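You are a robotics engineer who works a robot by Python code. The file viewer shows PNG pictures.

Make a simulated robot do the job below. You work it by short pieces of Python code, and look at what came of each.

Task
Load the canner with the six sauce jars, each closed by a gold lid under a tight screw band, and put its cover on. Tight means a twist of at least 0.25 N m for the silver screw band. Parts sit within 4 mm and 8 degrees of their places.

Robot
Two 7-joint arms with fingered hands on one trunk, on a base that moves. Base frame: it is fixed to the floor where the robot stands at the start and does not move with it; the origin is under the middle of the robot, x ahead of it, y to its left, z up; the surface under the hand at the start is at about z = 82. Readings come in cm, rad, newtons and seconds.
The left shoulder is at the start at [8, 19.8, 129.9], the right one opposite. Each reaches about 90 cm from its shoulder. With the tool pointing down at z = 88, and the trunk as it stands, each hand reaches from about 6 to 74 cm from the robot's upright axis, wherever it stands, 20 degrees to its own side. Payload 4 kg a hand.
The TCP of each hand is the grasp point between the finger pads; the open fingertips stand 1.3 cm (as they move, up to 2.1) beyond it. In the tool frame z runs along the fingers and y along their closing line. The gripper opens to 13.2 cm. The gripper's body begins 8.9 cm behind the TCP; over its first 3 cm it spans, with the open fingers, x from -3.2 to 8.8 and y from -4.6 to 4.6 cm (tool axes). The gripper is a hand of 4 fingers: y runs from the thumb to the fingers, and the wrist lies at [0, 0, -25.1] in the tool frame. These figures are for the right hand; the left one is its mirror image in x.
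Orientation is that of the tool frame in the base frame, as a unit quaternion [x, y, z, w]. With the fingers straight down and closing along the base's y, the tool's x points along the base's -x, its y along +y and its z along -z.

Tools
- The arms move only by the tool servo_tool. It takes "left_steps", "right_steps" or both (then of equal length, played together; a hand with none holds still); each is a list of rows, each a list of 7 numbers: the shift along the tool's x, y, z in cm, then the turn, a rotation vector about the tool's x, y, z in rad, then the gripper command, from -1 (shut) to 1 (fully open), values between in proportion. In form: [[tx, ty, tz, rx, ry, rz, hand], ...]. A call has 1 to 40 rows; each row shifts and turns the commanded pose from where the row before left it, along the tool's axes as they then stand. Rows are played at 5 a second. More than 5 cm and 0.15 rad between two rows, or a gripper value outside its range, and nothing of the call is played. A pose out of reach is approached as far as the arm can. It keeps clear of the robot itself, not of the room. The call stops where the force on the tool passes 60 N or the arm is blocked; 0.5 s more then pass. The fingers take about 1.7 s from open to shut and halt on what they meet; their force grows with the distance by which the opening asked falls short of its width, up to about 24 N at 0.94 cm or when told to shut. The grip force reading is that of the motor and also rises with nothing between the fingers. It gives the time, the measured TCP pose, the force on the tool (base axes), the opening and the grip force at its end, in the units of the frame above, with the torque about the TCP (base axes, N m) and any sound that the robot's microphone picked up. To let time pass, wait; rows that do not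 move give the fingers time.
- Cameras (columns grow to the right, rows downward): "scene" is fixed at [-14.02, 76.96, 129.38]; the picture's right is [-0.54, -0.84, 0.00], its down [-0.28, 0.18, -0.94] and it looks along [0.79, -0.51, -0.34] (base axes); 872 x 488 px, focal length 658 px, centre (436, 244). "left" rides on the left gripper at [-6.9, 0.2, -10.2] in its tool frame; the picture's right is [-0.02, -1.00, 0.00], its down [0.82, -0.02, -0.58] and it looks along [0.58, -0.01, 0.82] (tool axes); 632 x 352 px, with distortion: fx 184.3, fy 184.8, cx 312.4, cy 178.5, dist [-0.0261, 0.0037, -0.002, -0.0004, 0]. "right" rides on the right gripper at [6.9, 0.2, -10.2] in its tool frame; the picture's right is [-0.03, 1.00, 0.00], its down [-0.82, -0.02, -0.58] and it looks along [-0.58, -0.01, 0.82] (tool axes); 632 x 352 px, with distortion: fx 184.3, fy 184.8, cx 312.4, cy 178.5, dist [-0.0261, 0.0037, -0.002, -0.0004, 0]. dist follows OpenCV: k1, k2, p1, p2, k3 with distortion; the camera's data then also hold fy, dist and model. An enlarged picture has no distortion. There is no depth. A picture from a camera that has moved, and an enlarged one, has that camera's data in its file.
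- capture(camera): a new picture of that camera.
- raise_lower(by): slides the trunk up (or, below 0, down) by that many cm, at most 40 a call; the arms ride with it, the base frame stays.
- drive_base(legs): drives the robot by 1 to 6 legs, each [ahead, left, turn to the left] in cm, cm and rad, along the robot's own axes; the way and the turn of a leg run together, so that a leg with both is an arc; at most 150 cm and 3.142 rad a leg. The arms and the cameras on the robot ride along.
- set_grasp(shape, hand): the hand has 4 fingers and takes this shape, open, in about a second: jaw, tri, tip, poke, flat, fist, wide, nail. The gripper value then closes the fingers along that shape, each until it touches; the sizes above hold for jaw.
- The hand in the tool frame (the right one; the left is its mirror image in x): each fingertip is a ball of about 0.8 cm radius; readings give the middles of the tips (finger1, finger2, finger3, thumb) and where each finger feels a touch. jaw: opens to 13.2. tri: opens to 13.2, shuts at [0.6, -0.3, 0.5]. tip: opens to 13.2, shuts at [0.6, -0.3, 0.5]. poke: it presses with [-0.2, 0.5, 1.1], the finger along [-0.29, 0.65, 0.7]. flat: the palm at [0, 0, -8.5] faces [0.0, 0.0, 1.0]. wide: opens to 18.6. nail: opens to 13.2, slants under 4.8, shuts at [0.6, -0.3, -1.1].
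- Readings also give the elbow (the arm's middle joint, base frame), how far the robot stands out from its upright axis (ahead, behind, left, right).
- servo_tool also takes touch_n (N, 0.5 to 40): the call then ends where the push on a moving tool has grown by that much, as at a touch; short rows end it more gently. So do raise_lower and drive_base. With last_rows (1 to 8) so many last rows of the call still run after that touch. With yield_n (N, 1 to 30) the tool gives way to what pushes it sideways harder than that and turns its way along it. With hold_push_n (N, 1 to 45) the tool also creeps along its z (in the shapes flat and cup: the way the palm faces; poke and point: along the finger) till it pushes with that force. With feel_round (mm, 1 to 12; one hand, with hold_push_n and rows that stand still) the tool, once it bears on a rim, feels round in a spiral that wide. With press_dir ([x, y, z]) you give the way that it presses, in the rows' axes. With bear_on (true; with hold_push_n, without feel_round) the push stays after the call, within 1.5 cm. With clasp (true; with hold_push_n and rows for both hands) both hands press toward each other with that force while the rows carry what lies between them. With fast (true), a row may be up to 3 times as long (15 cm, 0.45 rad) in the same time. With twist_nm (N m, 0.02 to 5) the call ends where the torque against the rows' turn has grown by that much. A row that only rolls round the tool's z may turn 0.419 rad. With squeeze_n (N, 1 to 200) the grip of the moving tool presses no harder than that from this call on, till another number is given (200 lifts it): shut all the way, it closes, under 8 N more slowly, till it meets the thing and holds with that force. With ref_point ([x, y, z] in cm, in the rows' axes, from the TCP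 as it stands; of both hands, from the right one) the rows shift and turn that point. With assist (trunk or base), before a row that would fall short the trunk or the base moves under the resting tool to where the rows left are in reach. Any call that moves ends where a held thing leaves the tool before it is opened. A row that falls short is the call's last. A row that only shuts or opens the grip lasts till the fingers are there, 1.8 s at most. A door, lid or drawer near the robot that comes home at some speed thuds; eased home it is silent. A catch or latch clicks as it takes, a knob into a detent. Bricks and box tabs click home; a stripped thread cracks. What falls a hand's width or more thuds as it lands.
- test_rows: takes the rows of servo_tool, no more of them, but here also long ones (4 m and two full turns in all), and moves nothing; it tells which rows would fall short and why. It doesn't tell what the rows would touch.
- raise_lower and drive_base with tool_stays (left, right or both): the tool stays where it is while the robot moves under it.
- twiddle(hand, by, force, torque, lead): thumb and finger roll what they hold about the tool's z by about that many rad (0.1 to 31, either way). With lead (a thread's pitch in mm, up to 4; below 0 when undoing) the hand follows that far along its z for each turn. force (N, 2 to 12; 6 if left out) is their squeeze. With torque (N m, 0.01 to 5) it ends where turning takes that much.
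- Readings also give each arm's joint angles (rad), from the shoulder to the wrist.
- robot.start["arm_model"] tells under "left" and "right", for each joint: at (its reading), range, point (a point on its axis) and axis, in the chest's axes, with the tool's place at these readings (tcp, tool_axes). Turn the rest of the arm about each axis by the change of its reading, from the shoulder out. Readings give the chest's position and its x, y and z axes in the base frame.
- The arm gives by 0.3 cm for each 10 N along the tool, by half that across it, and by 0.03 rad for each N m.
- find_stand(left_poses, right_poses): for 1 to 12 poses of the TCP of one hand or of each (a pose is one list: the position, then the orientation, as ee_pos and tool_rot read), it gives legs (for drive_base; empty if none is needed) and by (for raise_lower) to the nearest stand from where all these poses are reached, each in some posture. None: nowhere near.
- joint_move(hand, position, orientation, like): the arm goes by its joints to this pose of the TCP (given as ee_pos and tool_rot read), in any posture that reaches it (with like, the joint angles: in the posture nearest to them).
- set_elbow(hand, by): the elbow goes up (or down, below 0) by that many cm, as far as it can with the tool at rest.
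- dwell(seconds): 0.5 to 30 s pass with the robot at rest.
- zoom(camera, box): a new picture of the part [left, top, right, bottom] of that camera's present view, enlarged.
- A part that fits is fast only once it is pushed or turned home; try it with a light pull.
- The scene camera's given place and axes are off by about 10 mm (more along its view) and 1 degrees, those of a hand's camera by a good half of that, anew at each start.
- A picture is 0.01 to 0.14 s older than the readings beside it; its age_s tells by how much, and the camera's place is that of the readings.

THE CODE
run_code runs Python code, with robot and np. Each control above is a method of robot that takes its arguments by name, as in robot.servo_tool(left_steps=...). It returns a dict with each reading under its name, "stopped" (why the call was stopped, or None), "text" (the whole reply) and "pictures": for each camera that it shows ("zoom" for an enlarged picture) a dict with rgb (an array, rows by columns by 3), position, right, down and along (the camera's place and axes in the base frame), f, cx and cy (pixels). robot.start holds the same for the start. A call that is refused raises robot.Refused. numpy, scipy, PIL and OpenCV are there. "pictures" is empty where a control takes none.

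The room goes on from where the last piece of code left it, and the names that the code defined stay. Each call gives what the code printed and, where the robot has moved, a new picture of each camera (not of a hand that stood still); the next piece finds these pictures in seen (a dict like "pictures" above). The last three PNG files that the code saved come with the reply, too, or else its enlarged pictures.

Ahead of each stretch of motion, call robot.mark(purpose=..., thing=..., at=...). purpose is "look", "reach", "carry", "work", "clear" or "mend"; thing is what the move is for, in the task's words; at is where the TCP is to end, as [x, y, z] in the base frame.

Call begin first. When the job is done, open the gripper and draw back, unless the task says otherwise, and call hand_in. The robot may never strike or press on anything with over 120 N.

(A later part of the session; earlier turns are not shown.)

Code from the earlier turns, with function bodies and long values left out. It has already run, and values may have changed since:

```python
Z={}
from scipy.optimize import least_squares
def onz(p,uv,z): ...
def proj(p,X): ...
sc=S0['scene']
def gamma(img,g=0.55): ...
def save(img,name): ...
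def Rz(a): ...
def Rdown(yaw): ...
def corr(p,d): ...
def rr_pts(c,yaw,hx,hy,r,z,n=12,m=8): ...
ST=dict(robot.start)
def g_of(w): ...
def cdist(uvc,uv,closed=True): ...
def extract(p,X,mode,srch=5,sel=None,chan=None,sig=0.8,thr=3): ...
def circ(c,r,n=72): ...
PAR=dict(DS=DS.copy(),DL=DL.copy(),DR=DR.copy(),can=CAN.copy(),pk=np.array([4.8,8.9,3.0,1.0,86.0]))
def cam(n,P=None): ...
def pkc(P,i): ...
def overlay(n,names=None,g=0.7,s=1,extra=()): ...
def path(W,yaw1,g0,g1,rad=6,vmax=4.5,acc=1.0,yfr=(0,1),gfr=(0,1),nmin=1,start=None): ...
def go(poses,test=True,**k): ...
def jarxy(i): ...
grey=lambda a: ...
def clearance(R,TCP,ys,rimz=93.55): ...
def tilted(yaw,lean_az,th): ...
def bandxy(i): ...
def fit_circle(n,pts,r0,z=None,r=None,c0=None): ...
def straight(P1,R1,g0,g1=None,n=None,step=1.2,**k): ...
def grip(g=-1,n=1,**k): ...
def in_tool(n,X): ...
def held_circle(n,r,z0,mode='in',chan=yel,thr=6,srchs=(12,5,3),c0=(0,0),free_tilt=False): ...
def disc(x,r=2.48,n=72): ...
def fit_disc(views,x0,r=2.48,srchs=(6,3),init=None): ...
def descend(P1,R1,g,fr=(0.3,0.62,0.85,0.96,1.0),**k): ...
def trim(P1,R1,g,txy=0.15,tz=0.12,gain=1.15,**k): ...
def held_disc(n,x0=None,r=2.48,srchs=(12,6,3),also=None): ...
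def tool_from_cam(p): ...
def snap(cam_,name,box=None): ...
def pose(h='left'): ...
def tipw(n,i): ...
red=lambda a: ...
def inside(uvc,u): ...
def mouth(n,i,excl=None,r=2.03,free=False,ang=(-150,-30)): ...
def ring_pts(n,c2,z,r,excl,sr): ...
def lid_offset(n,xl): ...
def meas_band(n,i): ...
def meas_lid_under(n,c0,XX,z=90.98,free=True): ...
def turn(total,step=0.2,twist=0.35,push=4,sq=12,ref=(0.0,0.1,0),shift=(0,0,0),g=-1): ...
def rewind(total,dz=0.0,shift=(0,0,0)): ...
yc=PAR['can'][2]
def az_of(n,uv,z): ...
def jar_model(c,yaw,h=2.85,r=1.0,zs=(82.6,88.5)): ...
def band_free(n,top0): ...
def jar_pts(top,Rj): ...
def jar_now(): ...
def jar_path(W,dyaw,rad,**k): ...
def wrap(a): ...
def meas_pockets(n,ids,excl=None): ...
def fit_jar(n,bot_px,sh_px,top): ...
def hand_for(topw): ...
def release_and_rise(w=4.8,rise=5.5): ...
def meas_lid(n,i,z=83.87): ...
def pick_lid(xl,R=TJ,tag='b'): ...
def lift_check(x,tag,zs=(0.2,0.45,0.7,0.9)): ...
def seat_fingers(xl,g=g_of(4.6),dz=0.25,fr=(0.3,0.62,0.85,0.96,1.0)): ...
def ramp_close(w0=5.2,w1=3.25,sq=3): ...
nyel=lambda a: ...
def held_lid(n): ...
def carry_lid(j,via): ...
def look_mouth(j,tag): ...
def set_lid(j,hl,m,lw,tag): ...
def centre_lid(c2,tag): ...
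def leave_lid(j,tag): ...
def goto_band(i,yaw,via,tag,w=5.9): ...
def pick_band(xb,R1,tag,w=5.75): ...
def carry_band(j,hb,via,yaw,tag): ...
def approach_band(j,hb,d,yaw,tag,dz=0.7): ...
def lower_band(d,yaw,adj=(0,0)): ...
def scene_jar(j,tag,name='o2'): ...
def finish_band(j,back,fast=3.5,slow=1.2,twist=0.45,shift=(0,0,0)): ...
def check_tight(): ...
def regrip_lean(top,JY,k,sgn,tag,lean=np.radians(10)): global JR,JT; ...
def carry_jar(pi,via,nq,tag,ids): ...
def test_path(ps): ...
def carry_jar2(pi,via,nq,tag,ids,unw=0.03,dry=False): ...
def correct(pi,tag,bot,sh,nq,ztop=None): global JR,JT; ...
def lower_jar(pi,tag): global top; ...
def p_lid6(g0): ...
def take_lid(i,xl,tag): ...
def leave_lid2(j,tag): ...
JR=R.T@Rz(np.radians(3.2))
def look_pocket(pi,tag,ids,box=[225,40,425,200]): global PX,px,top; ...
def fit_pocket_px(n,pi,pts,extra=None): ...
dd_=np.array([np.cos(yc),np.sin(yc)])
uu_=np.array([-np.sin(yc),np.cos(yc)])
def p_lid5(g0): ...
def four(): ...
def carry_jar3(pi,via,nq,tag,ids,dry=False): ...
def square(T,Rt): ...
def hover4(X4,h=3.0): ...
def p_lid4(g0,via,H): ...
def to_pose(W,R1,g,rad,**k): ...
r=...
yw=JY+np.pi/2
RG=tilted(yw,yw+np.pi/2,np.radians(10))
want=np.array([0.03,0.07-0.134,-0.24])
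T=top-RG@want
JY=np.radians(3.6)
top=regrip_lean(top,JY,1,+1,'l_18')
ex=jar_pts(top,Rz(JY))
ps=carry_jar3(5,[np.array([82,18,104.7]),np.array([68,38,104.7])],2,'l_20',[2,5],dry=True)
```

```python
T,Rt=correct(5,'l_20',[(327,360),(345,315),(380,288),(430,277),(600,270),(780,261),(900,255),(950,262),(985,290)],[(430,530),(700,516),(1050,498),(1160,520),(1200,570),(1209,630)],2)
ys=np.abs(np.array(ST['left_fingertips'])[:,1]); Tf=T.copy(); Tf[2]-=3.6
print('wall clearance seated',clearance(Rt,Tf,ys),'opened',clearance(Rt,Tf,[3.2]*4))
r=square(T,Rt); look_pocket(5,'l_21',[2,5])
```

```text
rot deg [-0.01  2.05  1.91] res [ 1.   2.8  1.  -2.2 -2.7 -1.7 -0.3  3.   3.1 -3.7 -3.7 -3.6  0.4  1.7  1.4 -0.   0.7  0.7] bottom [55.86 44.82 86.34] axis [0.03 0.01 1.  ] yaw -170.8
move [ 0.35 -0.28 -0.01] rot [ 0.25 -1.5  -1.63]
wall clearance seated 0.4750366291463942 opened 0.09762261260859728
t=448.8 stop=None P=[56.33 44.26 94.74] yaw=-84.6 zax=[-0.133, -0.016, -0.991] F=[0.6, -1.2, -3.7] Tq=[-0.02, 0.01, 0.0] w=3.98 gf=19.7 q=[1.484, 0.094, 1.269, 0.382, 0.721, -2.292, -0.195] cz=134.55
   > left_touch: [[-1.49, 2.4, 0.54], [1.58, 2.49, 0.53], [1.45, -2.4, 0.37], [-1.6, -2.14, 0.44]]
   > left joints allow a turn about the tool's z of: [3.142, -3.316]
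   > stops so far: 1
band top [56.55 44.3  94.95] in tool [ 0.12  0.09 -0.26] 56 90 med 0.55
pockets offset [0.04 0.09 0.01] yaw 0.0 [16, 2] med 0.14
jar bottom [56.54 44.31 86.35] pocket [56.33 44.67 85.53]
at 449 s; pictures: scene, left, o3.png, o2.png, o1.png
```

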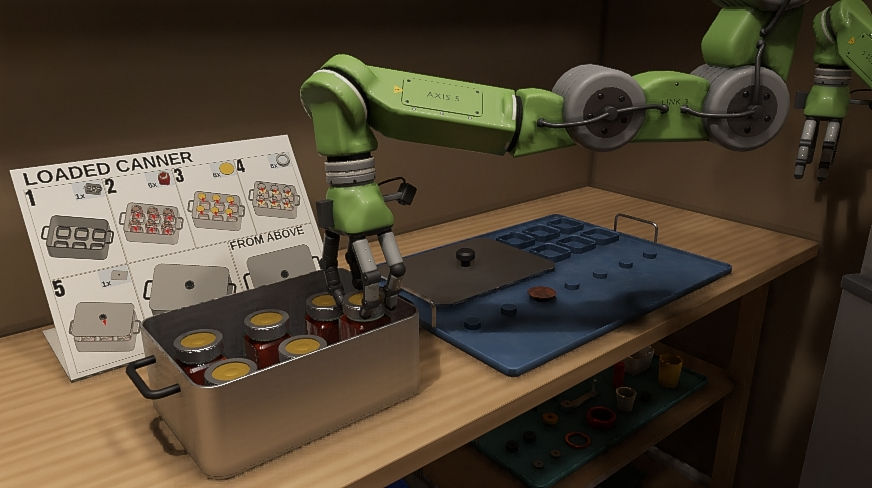

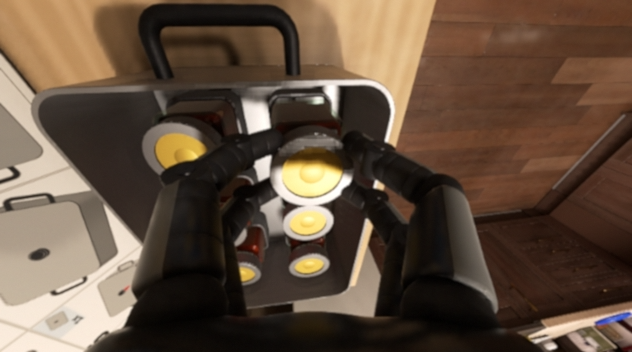

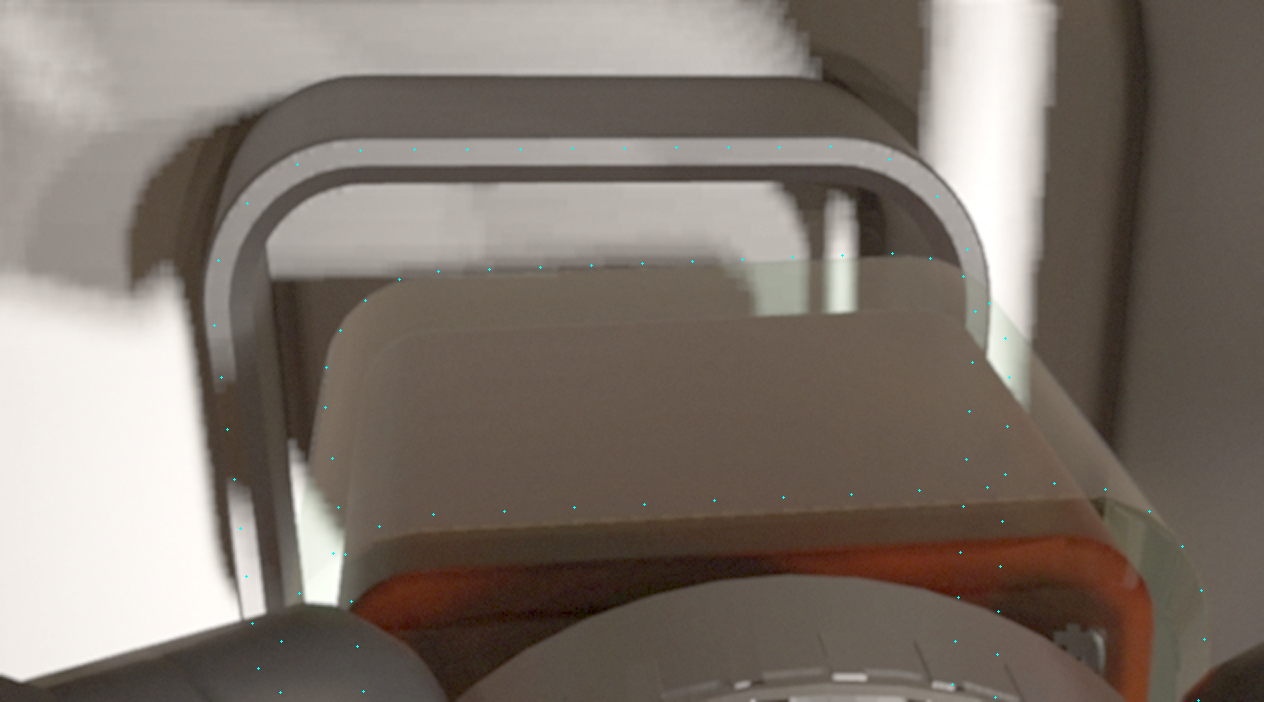

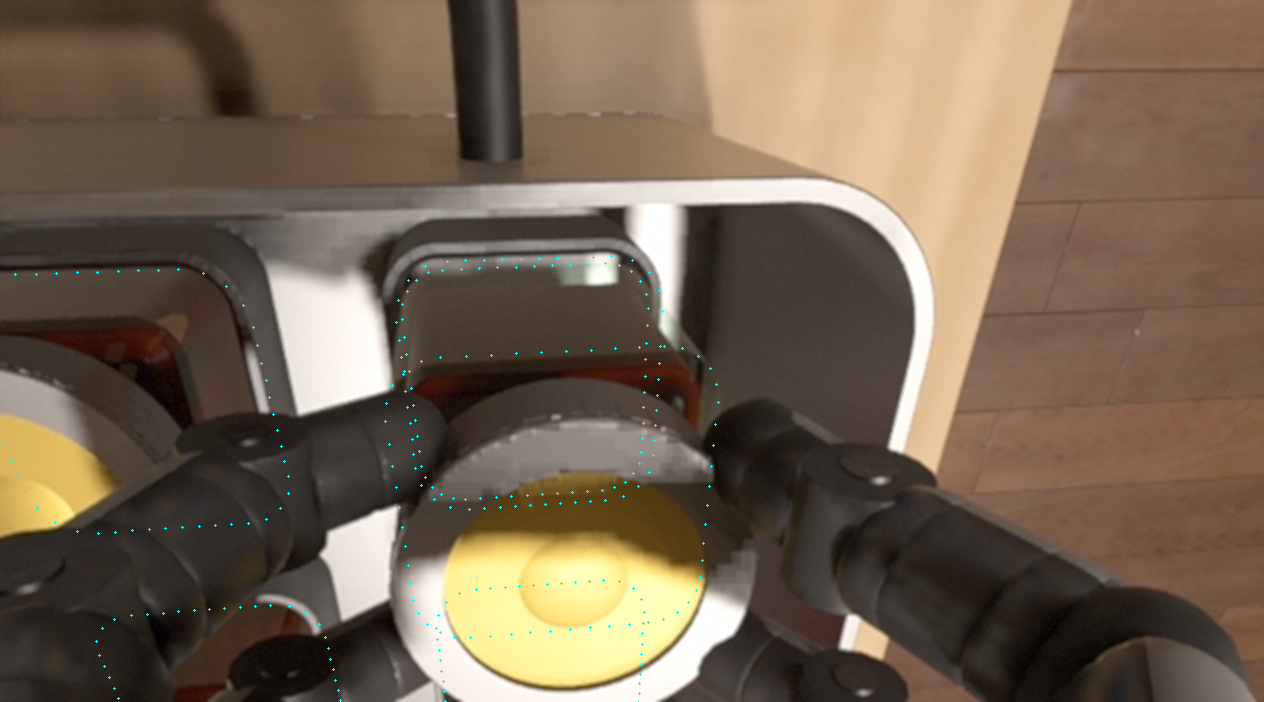

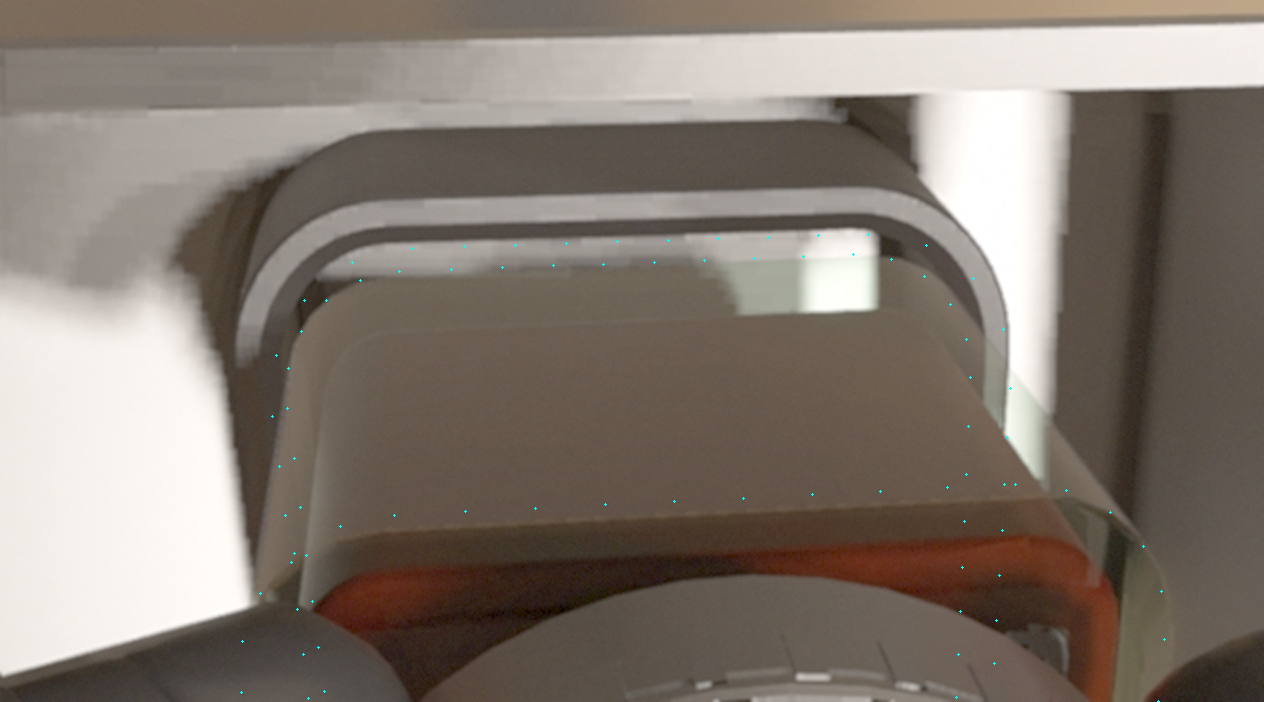

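```python
px,PX=fit_pocket_px('l_21z',5,[(247,345),(262,290),(300,243),(380,214),(600,207),(850,199),(920,213),(972,262),(996,335),(997,410)],extra=[('l_21',2,[(20,260),(180,256),(228,280),(256,370)])])
P,R=Z['l_21']['tool']; ex=jar_pts(top,R@JR); save(overlay('l_21z',s=2,g=.5,extra=[ex[0],PX[5]]),'o1')
print('jar bottom',top-8.6*(R@JR)[:,2],'pocket',PX[5].mean(0))
```

```text
pocket offset [ 0.25 -0.21  0.2 ] -0.0726010102034645 [ 0.6  1.3  1.4 -0.8 -1.3 -0.7  0.5  0.3 -0.   0.6  2.  -0.4 -0.5  0.9  3.2  1.1]
jar bottom [56.54 44.31 86.35] pocket [56.53 44.37 85.72]
at 449 s; pictures: o1.png
```

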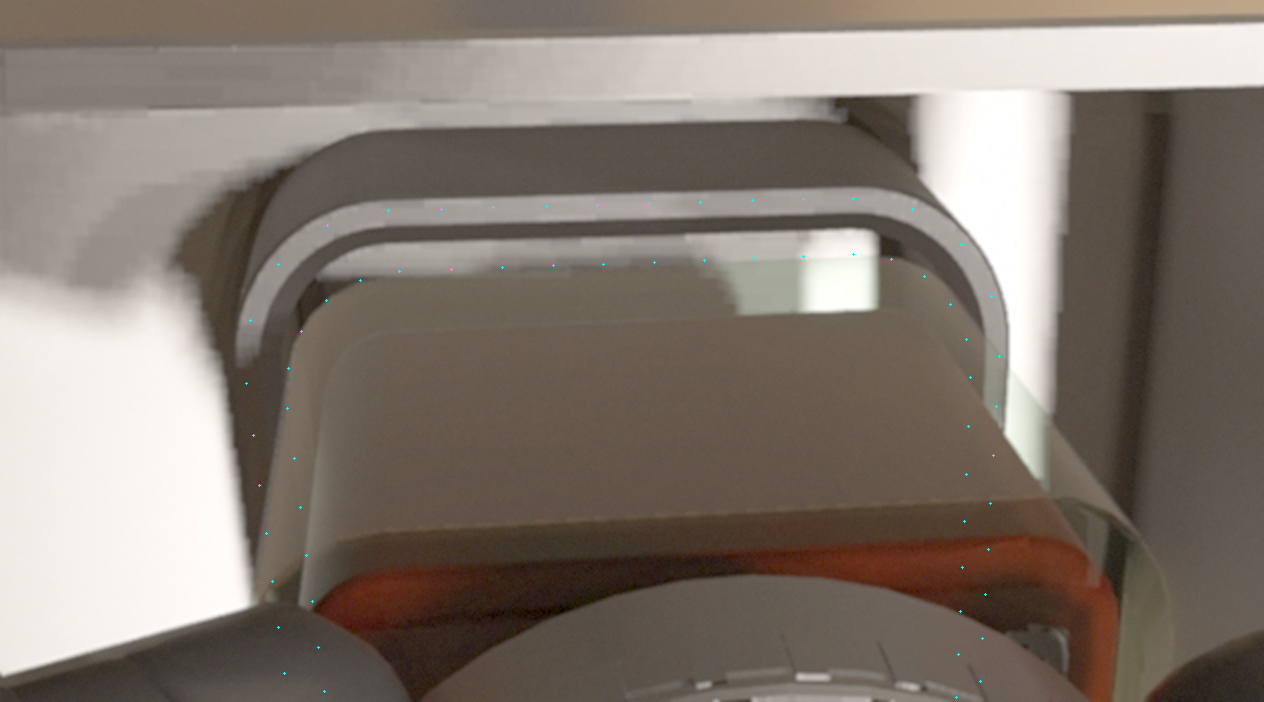

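```python
r=lower_jar(5,'l_22')
P0,Ra=pose(); ys=np.abs(np.array(ST['left_fingertips'])[:,1]); print(ys,clearance(Ra,P0,ys),clearance(Ra,P0,[3.15]*4))
```

```text
t=452.3 stop=stopped in row 15 (left hand): the force on the tool changed by as much as was asked; the commanded pose now lies on the row's line, as far along as the tool got P=[56.39 44.33 91.01] yaw=-84.6 zax=[-0.132, -0.015, -0.991] F=[0.5, 1.3, -3.4] Tq=[0.05, -0.05, -0.02] w=3.98 gf=20.2 q=[1.485, 0.091, 1.173, 0.417, 0.651, -2.18, -0.26] cz=134.55
   > left_touch: [[-1.46, 2.31, 0.48], [1.62, 2.47, 0.47], [1.54, -2.41, 0.4], [-1.6, -2.16, 0.27]]
   > left joints allow a turn about the tool's z of: [2.967, -3.316]
   > stops so far: 1
   > stopped in row 15 (left hand): the force on the tool changed by as much as was asked; the commanded pose now lies on the row's line, as far along as the tool got
went down 3.6556138362749238 expected 3.459845335404637
band top [56.52 44.5  91.35] in tool [ 0.1   0.08 -0.32] 75 90 med 0.47
[2.68 2.91 2.66 2.54] 0.533317319304088 0.1998031956946449
at 452 s; pictures: scene, left, o1.png
```

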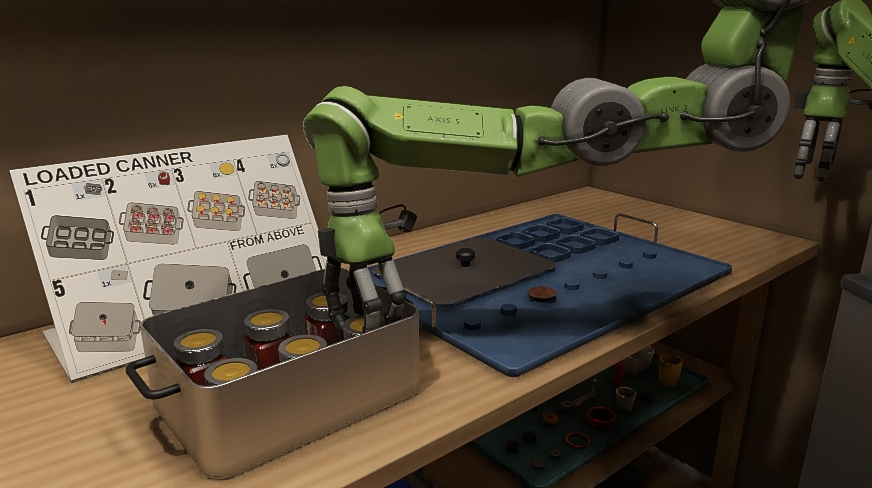

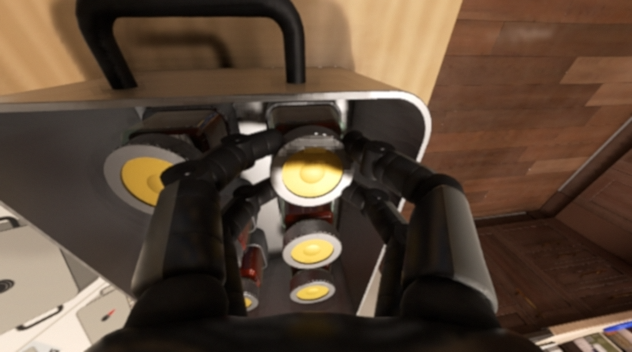

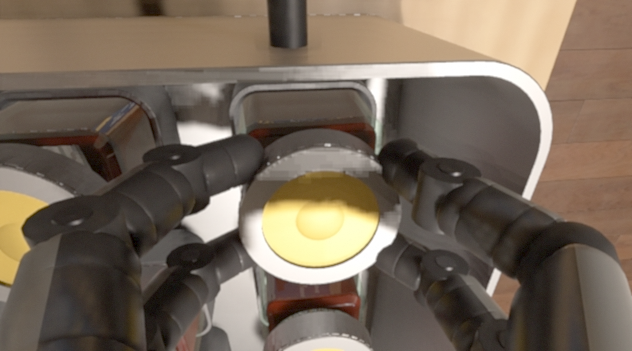

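```python
ps=release_and_rise(rise=6.6); sh=np.r_[0.06*dd_,-0.06]
r=go([(p+sh,Rr,g) for p,Rr,g in ps])
snap('left','m_0',[110,50,430,310]); save(gamma(Z['m_0']['rgb'],.6),'o1')
snap('scene','m_s1',[130,255,430,423]); save(gamma(Z['m_s1']['rgb'],.7),'o2')
snap('scene','m_s2',[360,210,570,328]); save(gamma(Z['m_s2']['rgb'],.6),'o3')
```

```text
t=454.9 stop=None P=[56.45 44.4  97.73] yaw=-84.7 zax=[-0.135, -0.018, -0.991] F=[1.2, -0.5, 1.2] Tq=[0.03, 0.03, -0.01] w=4.92 gf=0.1 q=[1.484, 0.105, 1.353, 0.33, 0.766, -2.361, -0.152] cz=134.83
   > left joints allow a turn about the tool's z of: [3.142, -3.142]
   > stops so far: 1
at 455 s; pictures: scene, left, o1.png, o2.png, o3.png
```

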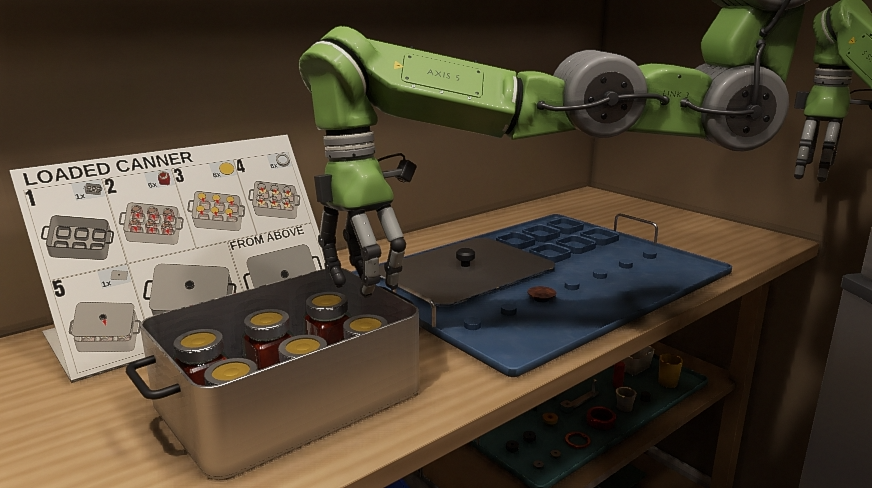

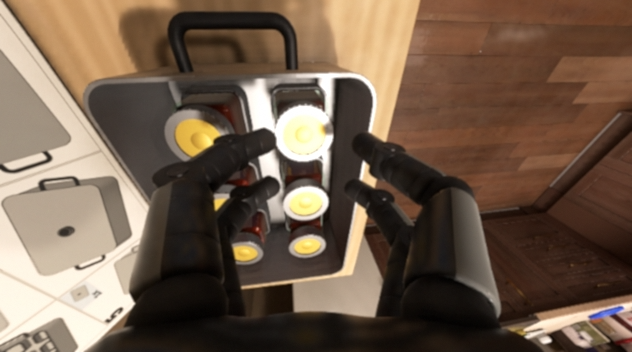

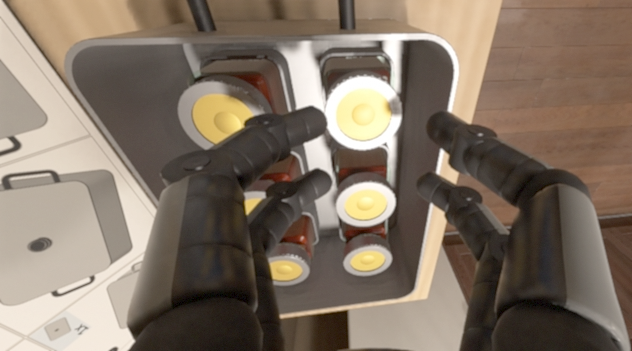

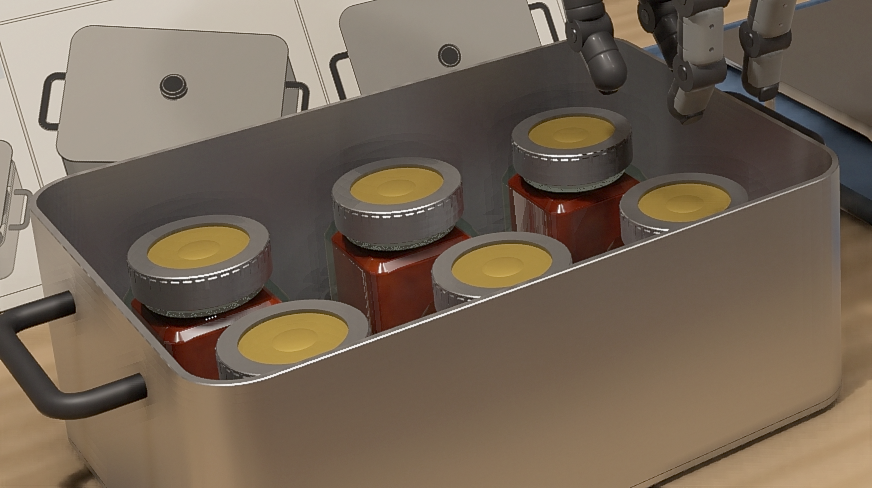

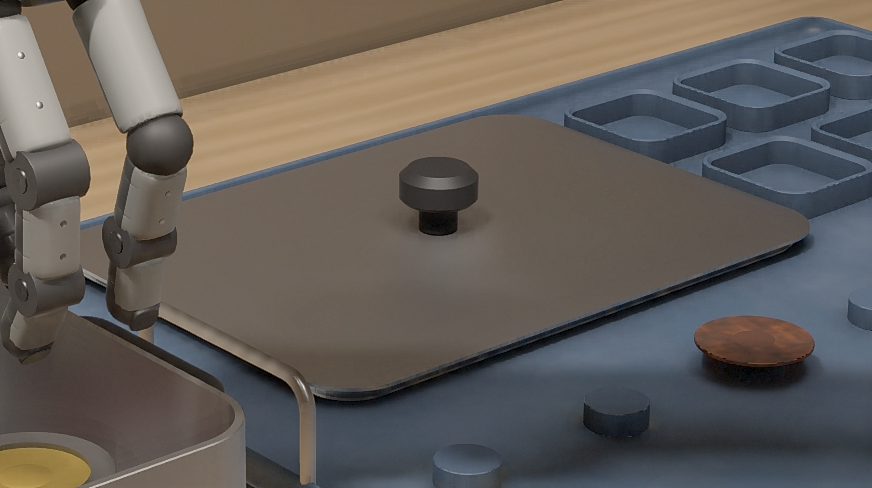

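```python
u=proj(corr(sc,PAR['DS']),np.array([81.9,11.05,85.2])); snap('scene','m_k',[int(u[0]-25),int(u[1]-14),int(u[0]+25),int(u[1]+14)]); save(gamma(Z['m_k']['rgb'],.55),'o1')
save(overlay('k_cov2',s=2),'o2')
u=proj(corr(sc,PAR['DS']),np.array([73.5,22,83.3])); snap('scene','m_e',[int(u[0]-25),int(u[1]-14),int(u[0]+35),int(u[1]+20)]); save(gamma(Z['m_e']['rgb'],.45),'o3')
```

```text
at 455 s; pictures: o1.png, o2.png, o3.png
```

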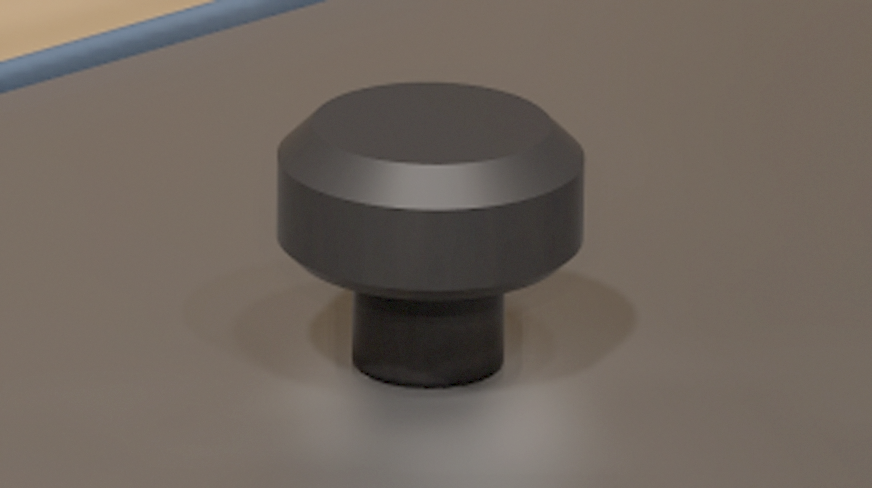

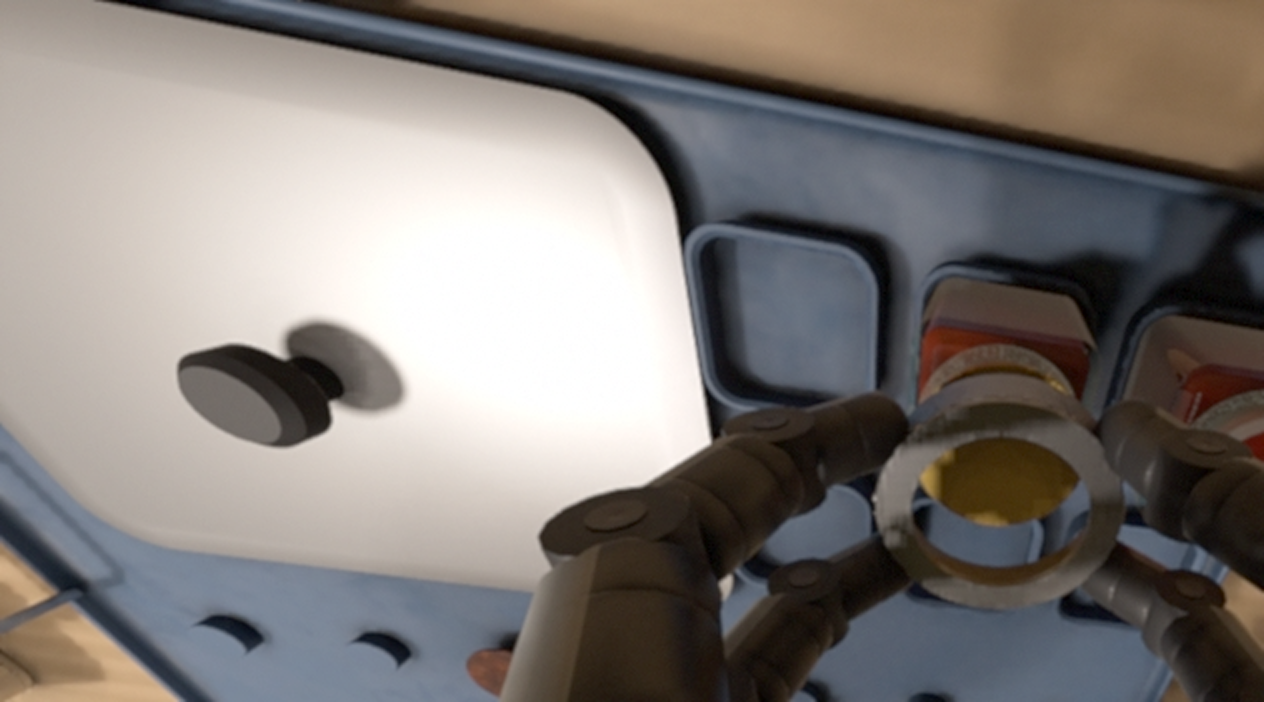

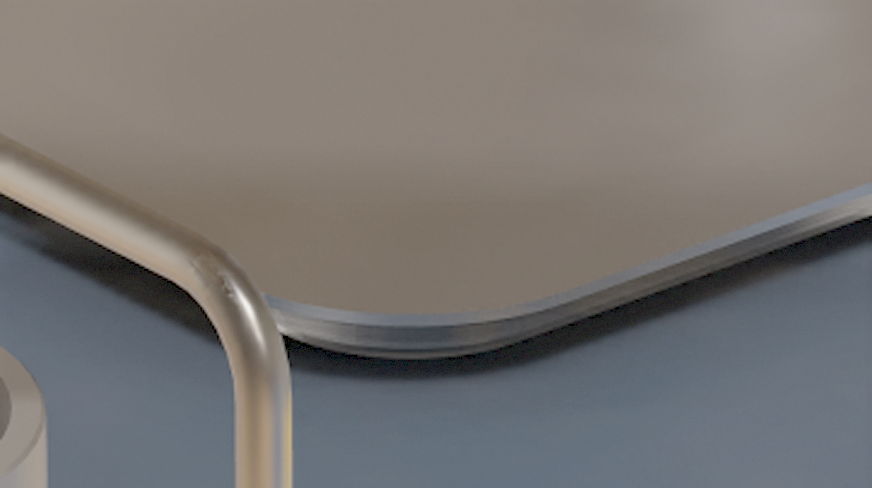

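```python
h2=lambda L:np.array(L,float)/2-.25
CO={'m_s2':np.array([(190,199),(300,167),(400,138),(470,118),(505,115),(540,120),(600,141),(700,179),(780,208),(808,224),(700,272),(600,309),(500,345),(390,385),(345,391),(110,285),(85,268)],float),
    'k_cov2':h2([(100,2),(300,39),(560,90),(610,110),(650,155),(675,205),(690,300),(710,435),(520,591),(350,570),(170,549),(110,526),(60,477),(5,410)]),
    'm_e':np.array([(275,297),(340,310),(420,316),(500,309),(560,294),(700,245),(868,184)],float)}
KO=[('k_cov2',0,h2([(180,375),(200,366),(240,381),(272,410),(279,435),(262,444),(220,430),(188,400)])),
    ('m_k',0,np.array([(309,120),(430,82),(555,125),(430,164),(350,152),(510,156)],float)),
    ('m_k',1,np.array([(278,158),(430,211),(584,163),(340,198),(520,203)],float)),
    ('m_k',2,np.array([(279,243),(430,292),(581,245)],float)),('m_k',3,np.array([(353,364),(428,388),(503,365)],float))]
def cov(x): return rr_pts(x[:2],x[2],x[3],x[4],x[5],x[6],n=20)
def kc(x,k): return circ(np.r_[x[:2],x[6]+[x[7],x[8],x[9],0][k]],[x[10],x[11],x[11],x[12]][k],60)
sca={'m_s2':1,'k_cov2':1,'m_e':.3,'m_k':.3}
f=lambda x:np.concatenate([sca[n]*cdist(proj(cam(n),cov(x)),p) for n,p in CO.items()]+[sca[n]*cdist(proj(cam(n),kc(x,k)),p) for n,k,p in KO])
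s=least_squares(f,[81.9,11.05,yc,10.5,14.4,2.5,83.4,3.2,2.8,1.9,1.2,1.5,0.75],loss='soft_l1'); CV=s.x; print(CV.round(2),np.degrees(CV[2]),np.abs(s.fun).mean())
save(overlay('m_s2',extra=[cov(CV)]+[kc(CV,k) for k in range(4)]),'o1'); save(overlay('k_cov2',s=2,extra=[cov(CV)]+[kc(CV,k) for k in range(4)]),'o2'); save(overlay('k_cov',s=2,extra=[cov(CV)]+[kc(CV,k) for k in range(4)]),'o3')
```

```text
[82.03 11.07  0.13 10.74 14.7   2.61 83.45  3.28  2.84  1.84  1.41  1.79  1.03] 7.363837893963685 0.832386591349337
at 455 s; pictures: o1.png, o2.png, o3.png
```

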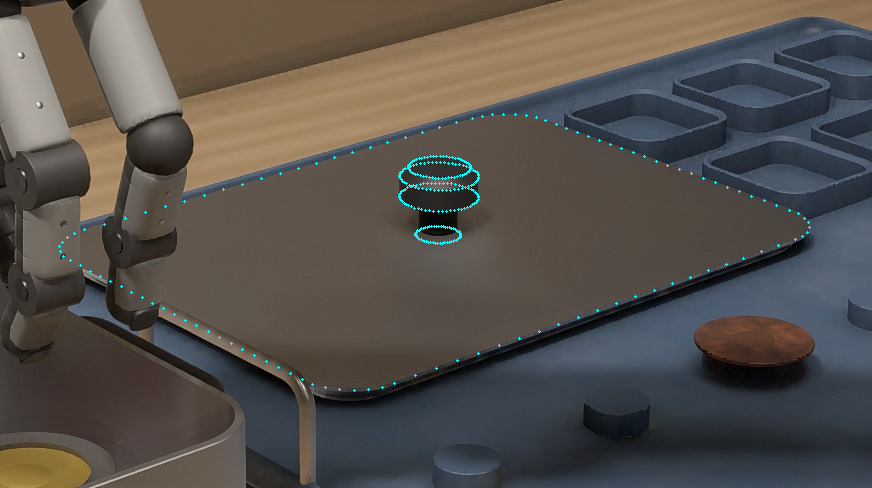

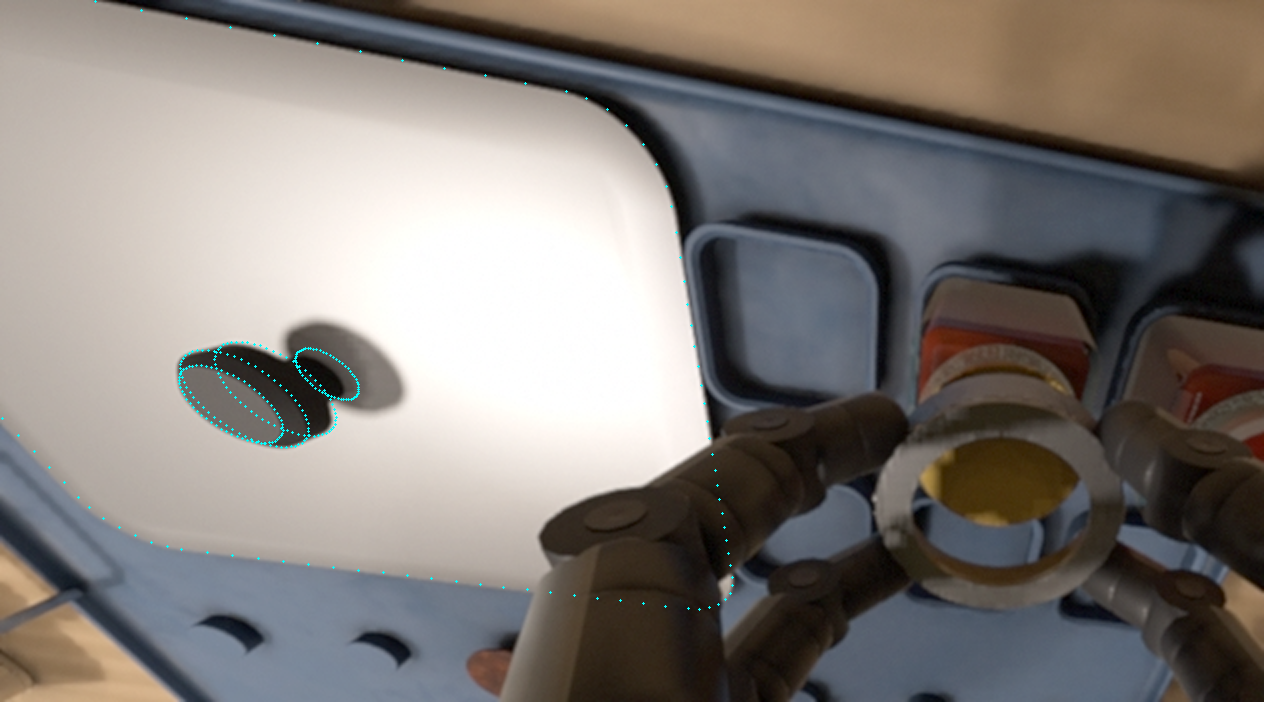

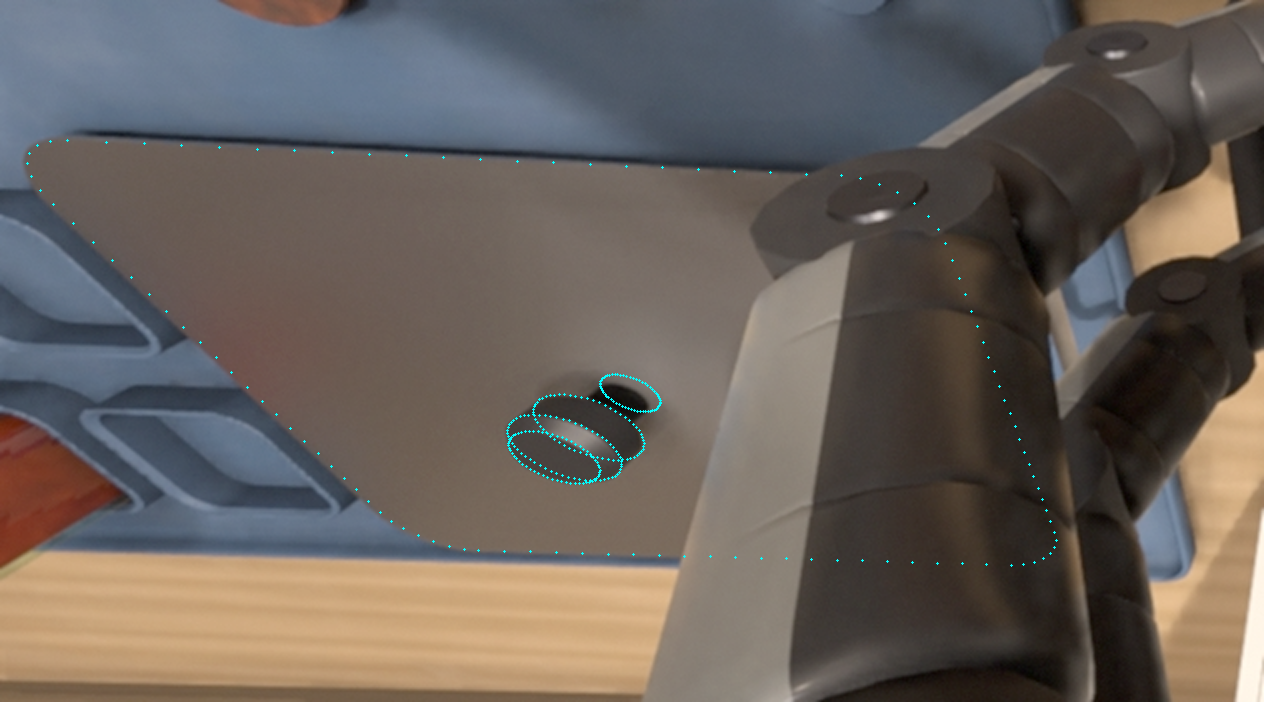

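```python
def kc(x,k): return circ(np.r_[x[:2],x[6]+[x[7],x[8],x[9],x[13]][k]],[x[10],x[11],x[11],x[12]][k],60)
CO['k_cov']=h2([(80,135),(300,148),(600,162),(820,172),(24,160),(45,205),(150,298),(300,445),(400,528),(470,549),(670,555)]); sca['k_cov']=1
s=least_squares(f,np.r_[CV[:13],0.2],loss='soft_l1'); CV=s.x; print(CV.round(2),np.degrees(CV[2]),np.abs(s.fun).mean())
du=lambda X:np.round([X[:2]@dd_,X[:2]@uu_,X[2]],1)
snap('scene','m_sf'); c=cam('m_sf')
print('card bottom left',du(onz(c,np.array([(72,380.)]),82.2)[0]))
c2_=cam('k_full'); print('card bottom (hand)',[du(x) for x in onz(c2_,np.array([(260,234.),(330,240)]),82.2)])
c3_=cam('k_18') ; 
print('cover',du(np.r_[CV[:2],0]),'canner',du(np.r_[PAR['can'][:2],0]))
save(gamma(Z['k_card']['rgb'],.8),'o1'); snap('right','m_r',[520,215,632,320]); save(gamma(Z['m_r']['rgb'],.5),'o2')
```

```text
[82.01 11.08  0.13 10.78 14.75  2.71 83.47  3.27  2.84  1.84  1.41  1.79  0.89  0.28] 7.241154483353757 0.7811939956405689
card bottom left [88.2 66.9 82.2]
card bottom (hand) [array([88.6, 24.9, 82.2]), array([89.8, 40. , 82.2])]
cover [82.7  0.7  0. ] canner [66.2 46.2  0. ]
at 455 s; pictures: o1.png, o2.png
```

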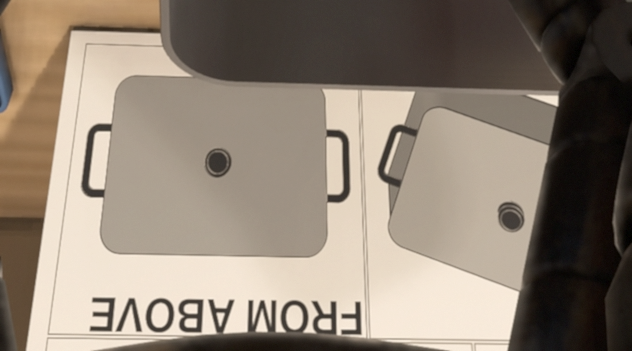

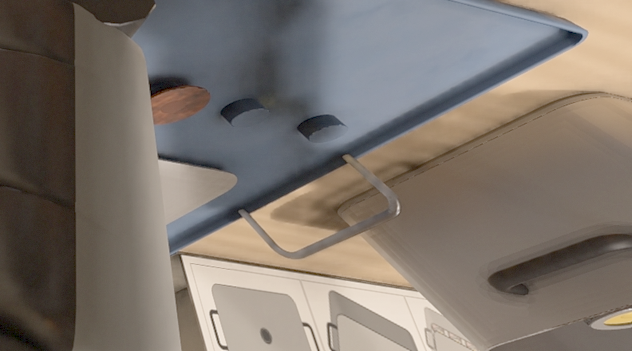

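```python
YK=yc-np.pi/2; RK=Rdown(YK); GK=g_of(4.2)
robot.mark(purpose='reach',thing='canner cover',at=[*CV[:2],86.2])
b=np.r_[CV[:2],0]-RK@np.array([0.0,0.08,0])
ps=path([np.array([70,32,98.0]),np.r_[b[:2],93.5],np.r_[b[:2],89.2]],YK,g_of(4.8),GK,rad=[10,3.5],acc=0.7,vmax=4.0); print(len(ps),[p[0].round(1).tolist() for p in ps])
r=go(ps)
snap('left','m_1',[255,85,385,195]); snap('left','m_1f')
save(overlay('m_1',s=2,extra=[kc(CV,k) for k in range(4)]),'o1'); save(overlay('m_1f',s=2,extra=[cov(CV)]),'o2')
```

```text
17 [[57.0, 43.9, 97.8], [57.9, 43.0, 97.8], [59.4, 41.7, 97.8], [61.3, 39.9, 97.8], [63.7, 37.7, 97.9], [66.4, 35.0, 97.8], [68.8, 32.2, 97.6], [71.1, 29.3, 97.2], [73.2, 26.2, 96.7], [75.1, 23.1, 96.1], [76.9, 19.9, 95.4], [78.7, 16.7, 94.7], [80.3, 13.9, 94.1], [81.4, 11.9, 92.9], [81.9, 11.2, 91.2], [81.9, 11.1, 89.9], [81.9, 11.1, 89.2]]
t=458.7 stop=None P=[81.96 11.08 89.14] yaw=-82.8 zax=[-0.003, -0.003, -1.0] F=[-0.2, -0.3, -0.7] Tq=[0.04, 0.0, 0.03] w=4.23 gf=0.1 q=[0.618, -0.108, 1.304, 0.466, 0.691, -2.047, 0.579] cz=134.54
   > left joints allow a turn about the tool's z of: [3.84, -2.443]
   > stops so far: 1
at 459 s; pictures: scene, left, o1.png, o2.png
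```

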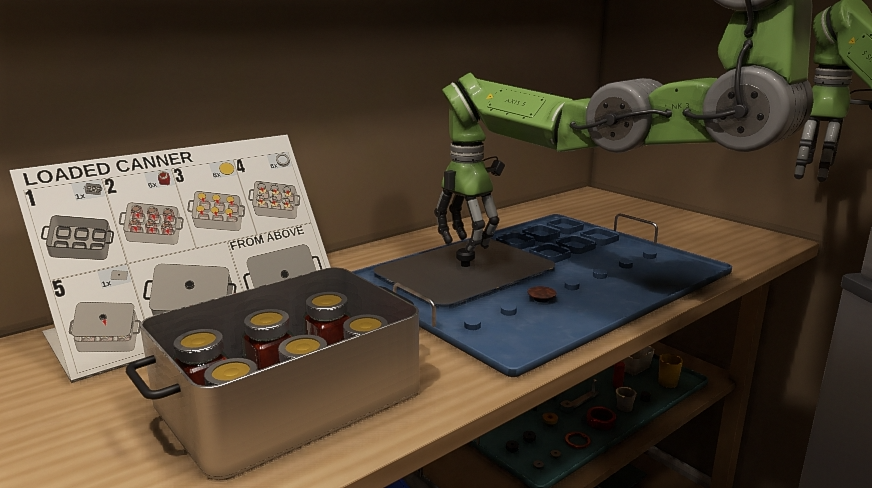

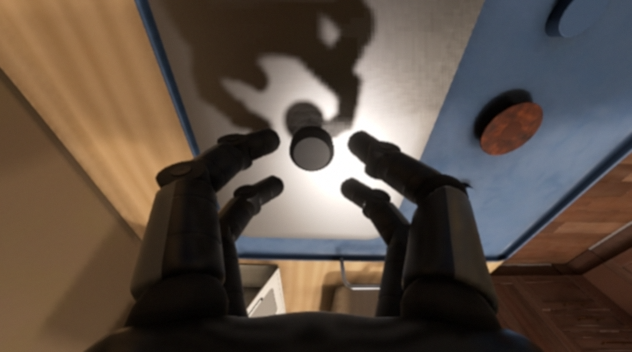

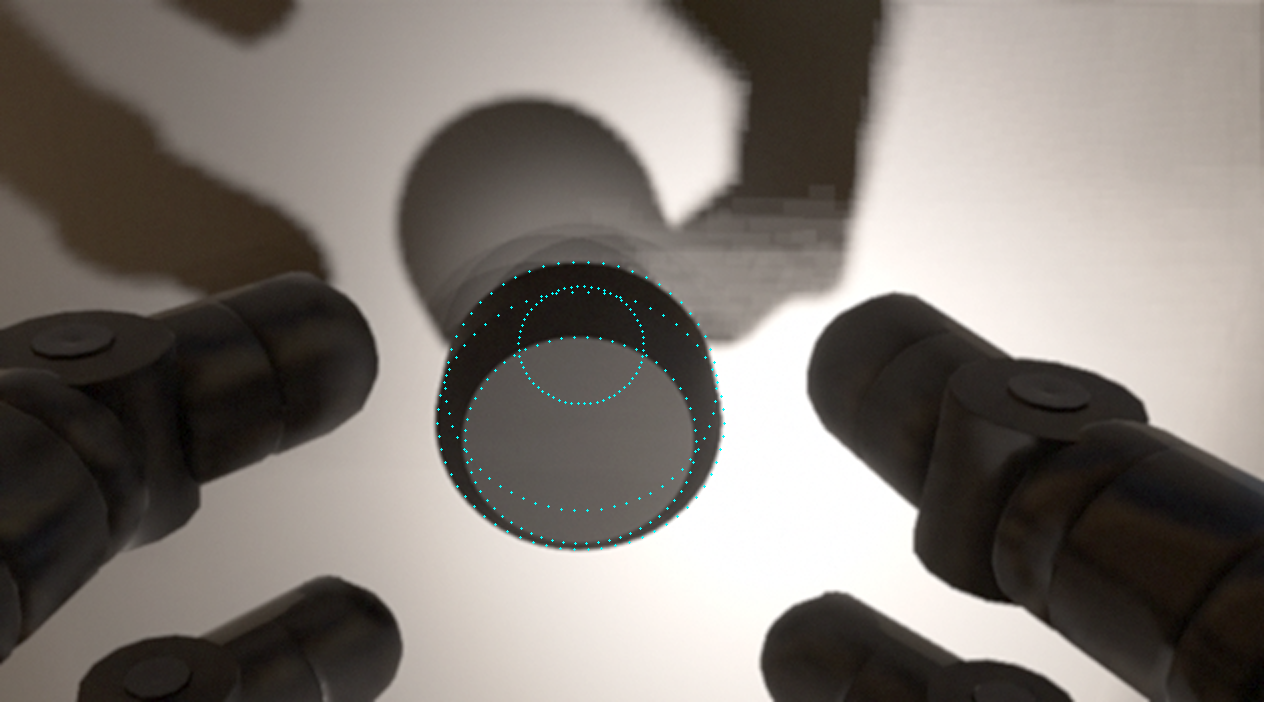

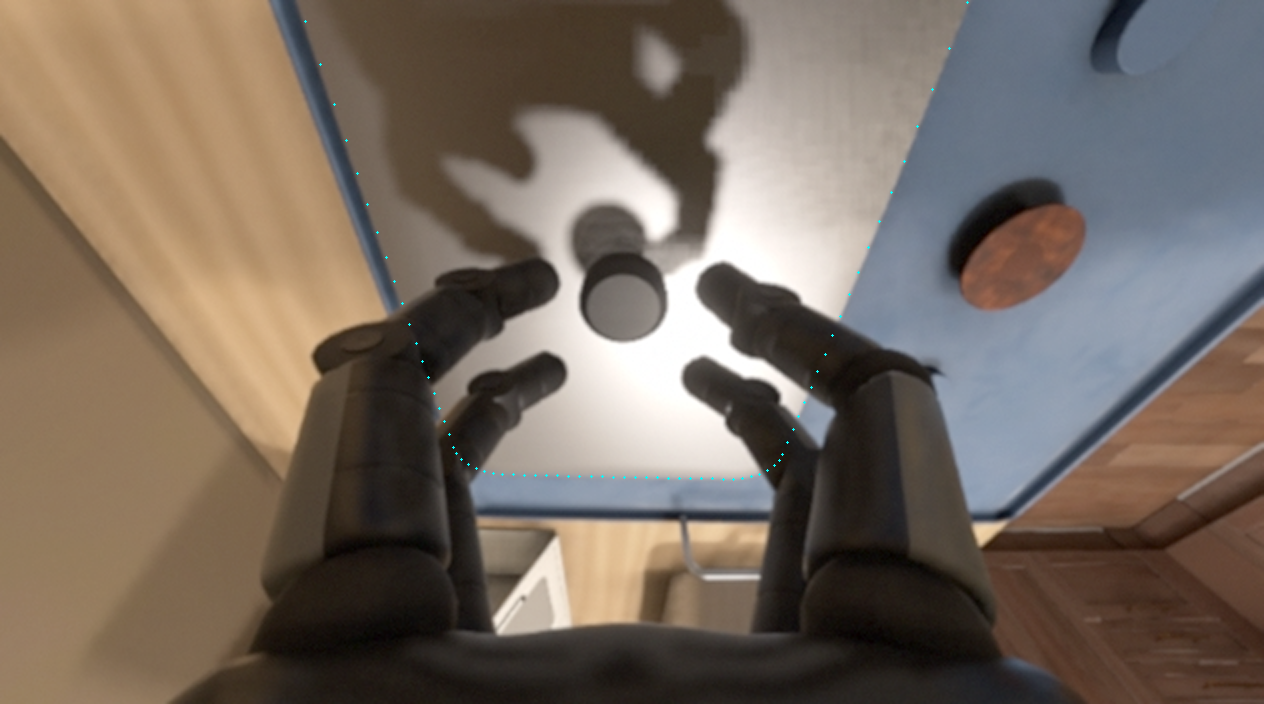

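```python
T=np.r_[CV[:2],86.25]-RK@np.array([0.0,0.05,0])
r=descend(T,RK,g_of(3.6))
def knob_fit(tag,x0):
    c=cam(tag); x=np.array(x0,float)
    for sr in (16,6,3):
        pts=extract(c,circ(x,CV[10],72),'in',sr,chan=grey,thr=2)
        s=least_squares(lambda y:np.r_[cdist(proj(c,circ(y,CV[10],90)),pts)],x,loss='cauchy',f_scale=.7); x=s.x
    P,R=Z[tag]['tool']; print('knob top',x,'in tool',R.T@(x-P),len(pts),np.median(abs(s.fun)).round(2)); return x
snap('left','m_2',[255,120,385,230]); kx=knob_fit('m_2',np.r_[CV[:2],CV[6]+CV[7]]); P,R=Z['m_2']['tool']; e=R.T@(kx-P)
if np.hypot(e[0],e[1]-0.05)<0.35 and -0.8<e[2]<-0.25:
    r=grip(-1,squeeze_n=20)
    snap('left','m_3',[255,120,385,230]); kx=knob_fit('m_3',kx); save(overlay('m_3',s=2,extra=[circ(kx,CV[10])]),'o1')
u=proj(corr(sc,PAR['DS']),np.array([81.9,11.05,85.8])); snap('scene','m_3s',[int(u[0]-30),int(u[1]-17),int(u[0]+30),int(u[1]+17)]); save(gamma(Z['m_3s']['rgb'],.55),'o2')
```

```text
t=459.9 stop=None P=[82.13 11.1  86.31] yaw=-82.8 zax=[-0.0, 0.003, -1.0] F=[-0.1, 0.9, -0.5] Tq=[0.02, -0.02, -0.01] w=3.57 gf=0.1 q=[0.614, -0.093, 1.222, 0.475, 0.637, -1.955, 0.532] cz=134.54
   > left joints allow a turn about the tool's z of: [3.665, -2.443]
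   > stops so far: 1
knob top [82.01 11.02 86.73] in tool [ 0.04  0.07 -0.54] 65 0.19
t=461.9 stop=None P=[82.   10.99 86.17] yaw=-82.8 zax=[-0.0, 0.003, -1.0] F=[-0.3, -0.5, -1.2] Tq=[-0.02, 0.03, 0.01] w=1.42 gf=13.5 q=[0.616, -0.094, 1.223, 0.475, 0.637, -1.955, 0.532] cz=134.57
   > left_touch: [[-1.38, 1.07, 0.49], [1.34, 0.93, 0.45], [1.45, -1.02, 0.45], [-1.42, -0.96, 0.48]]
   > left joints allow a turn about the tool's z of: [3.665, -2.443]
   > stops so far: 1
tips [[-1.76, 1.4, 0.51], [1.78, 1.27, 0.42], [1.78, -1.27, 0.6], [-1.95, -1.3, 0.35]]
knob top [82.03 11.13 86.77] in tool [ 0.01  0.05 -0.67] 65 0.05
at 462 s; pictures: scene, left, o1.png, o2.png
```

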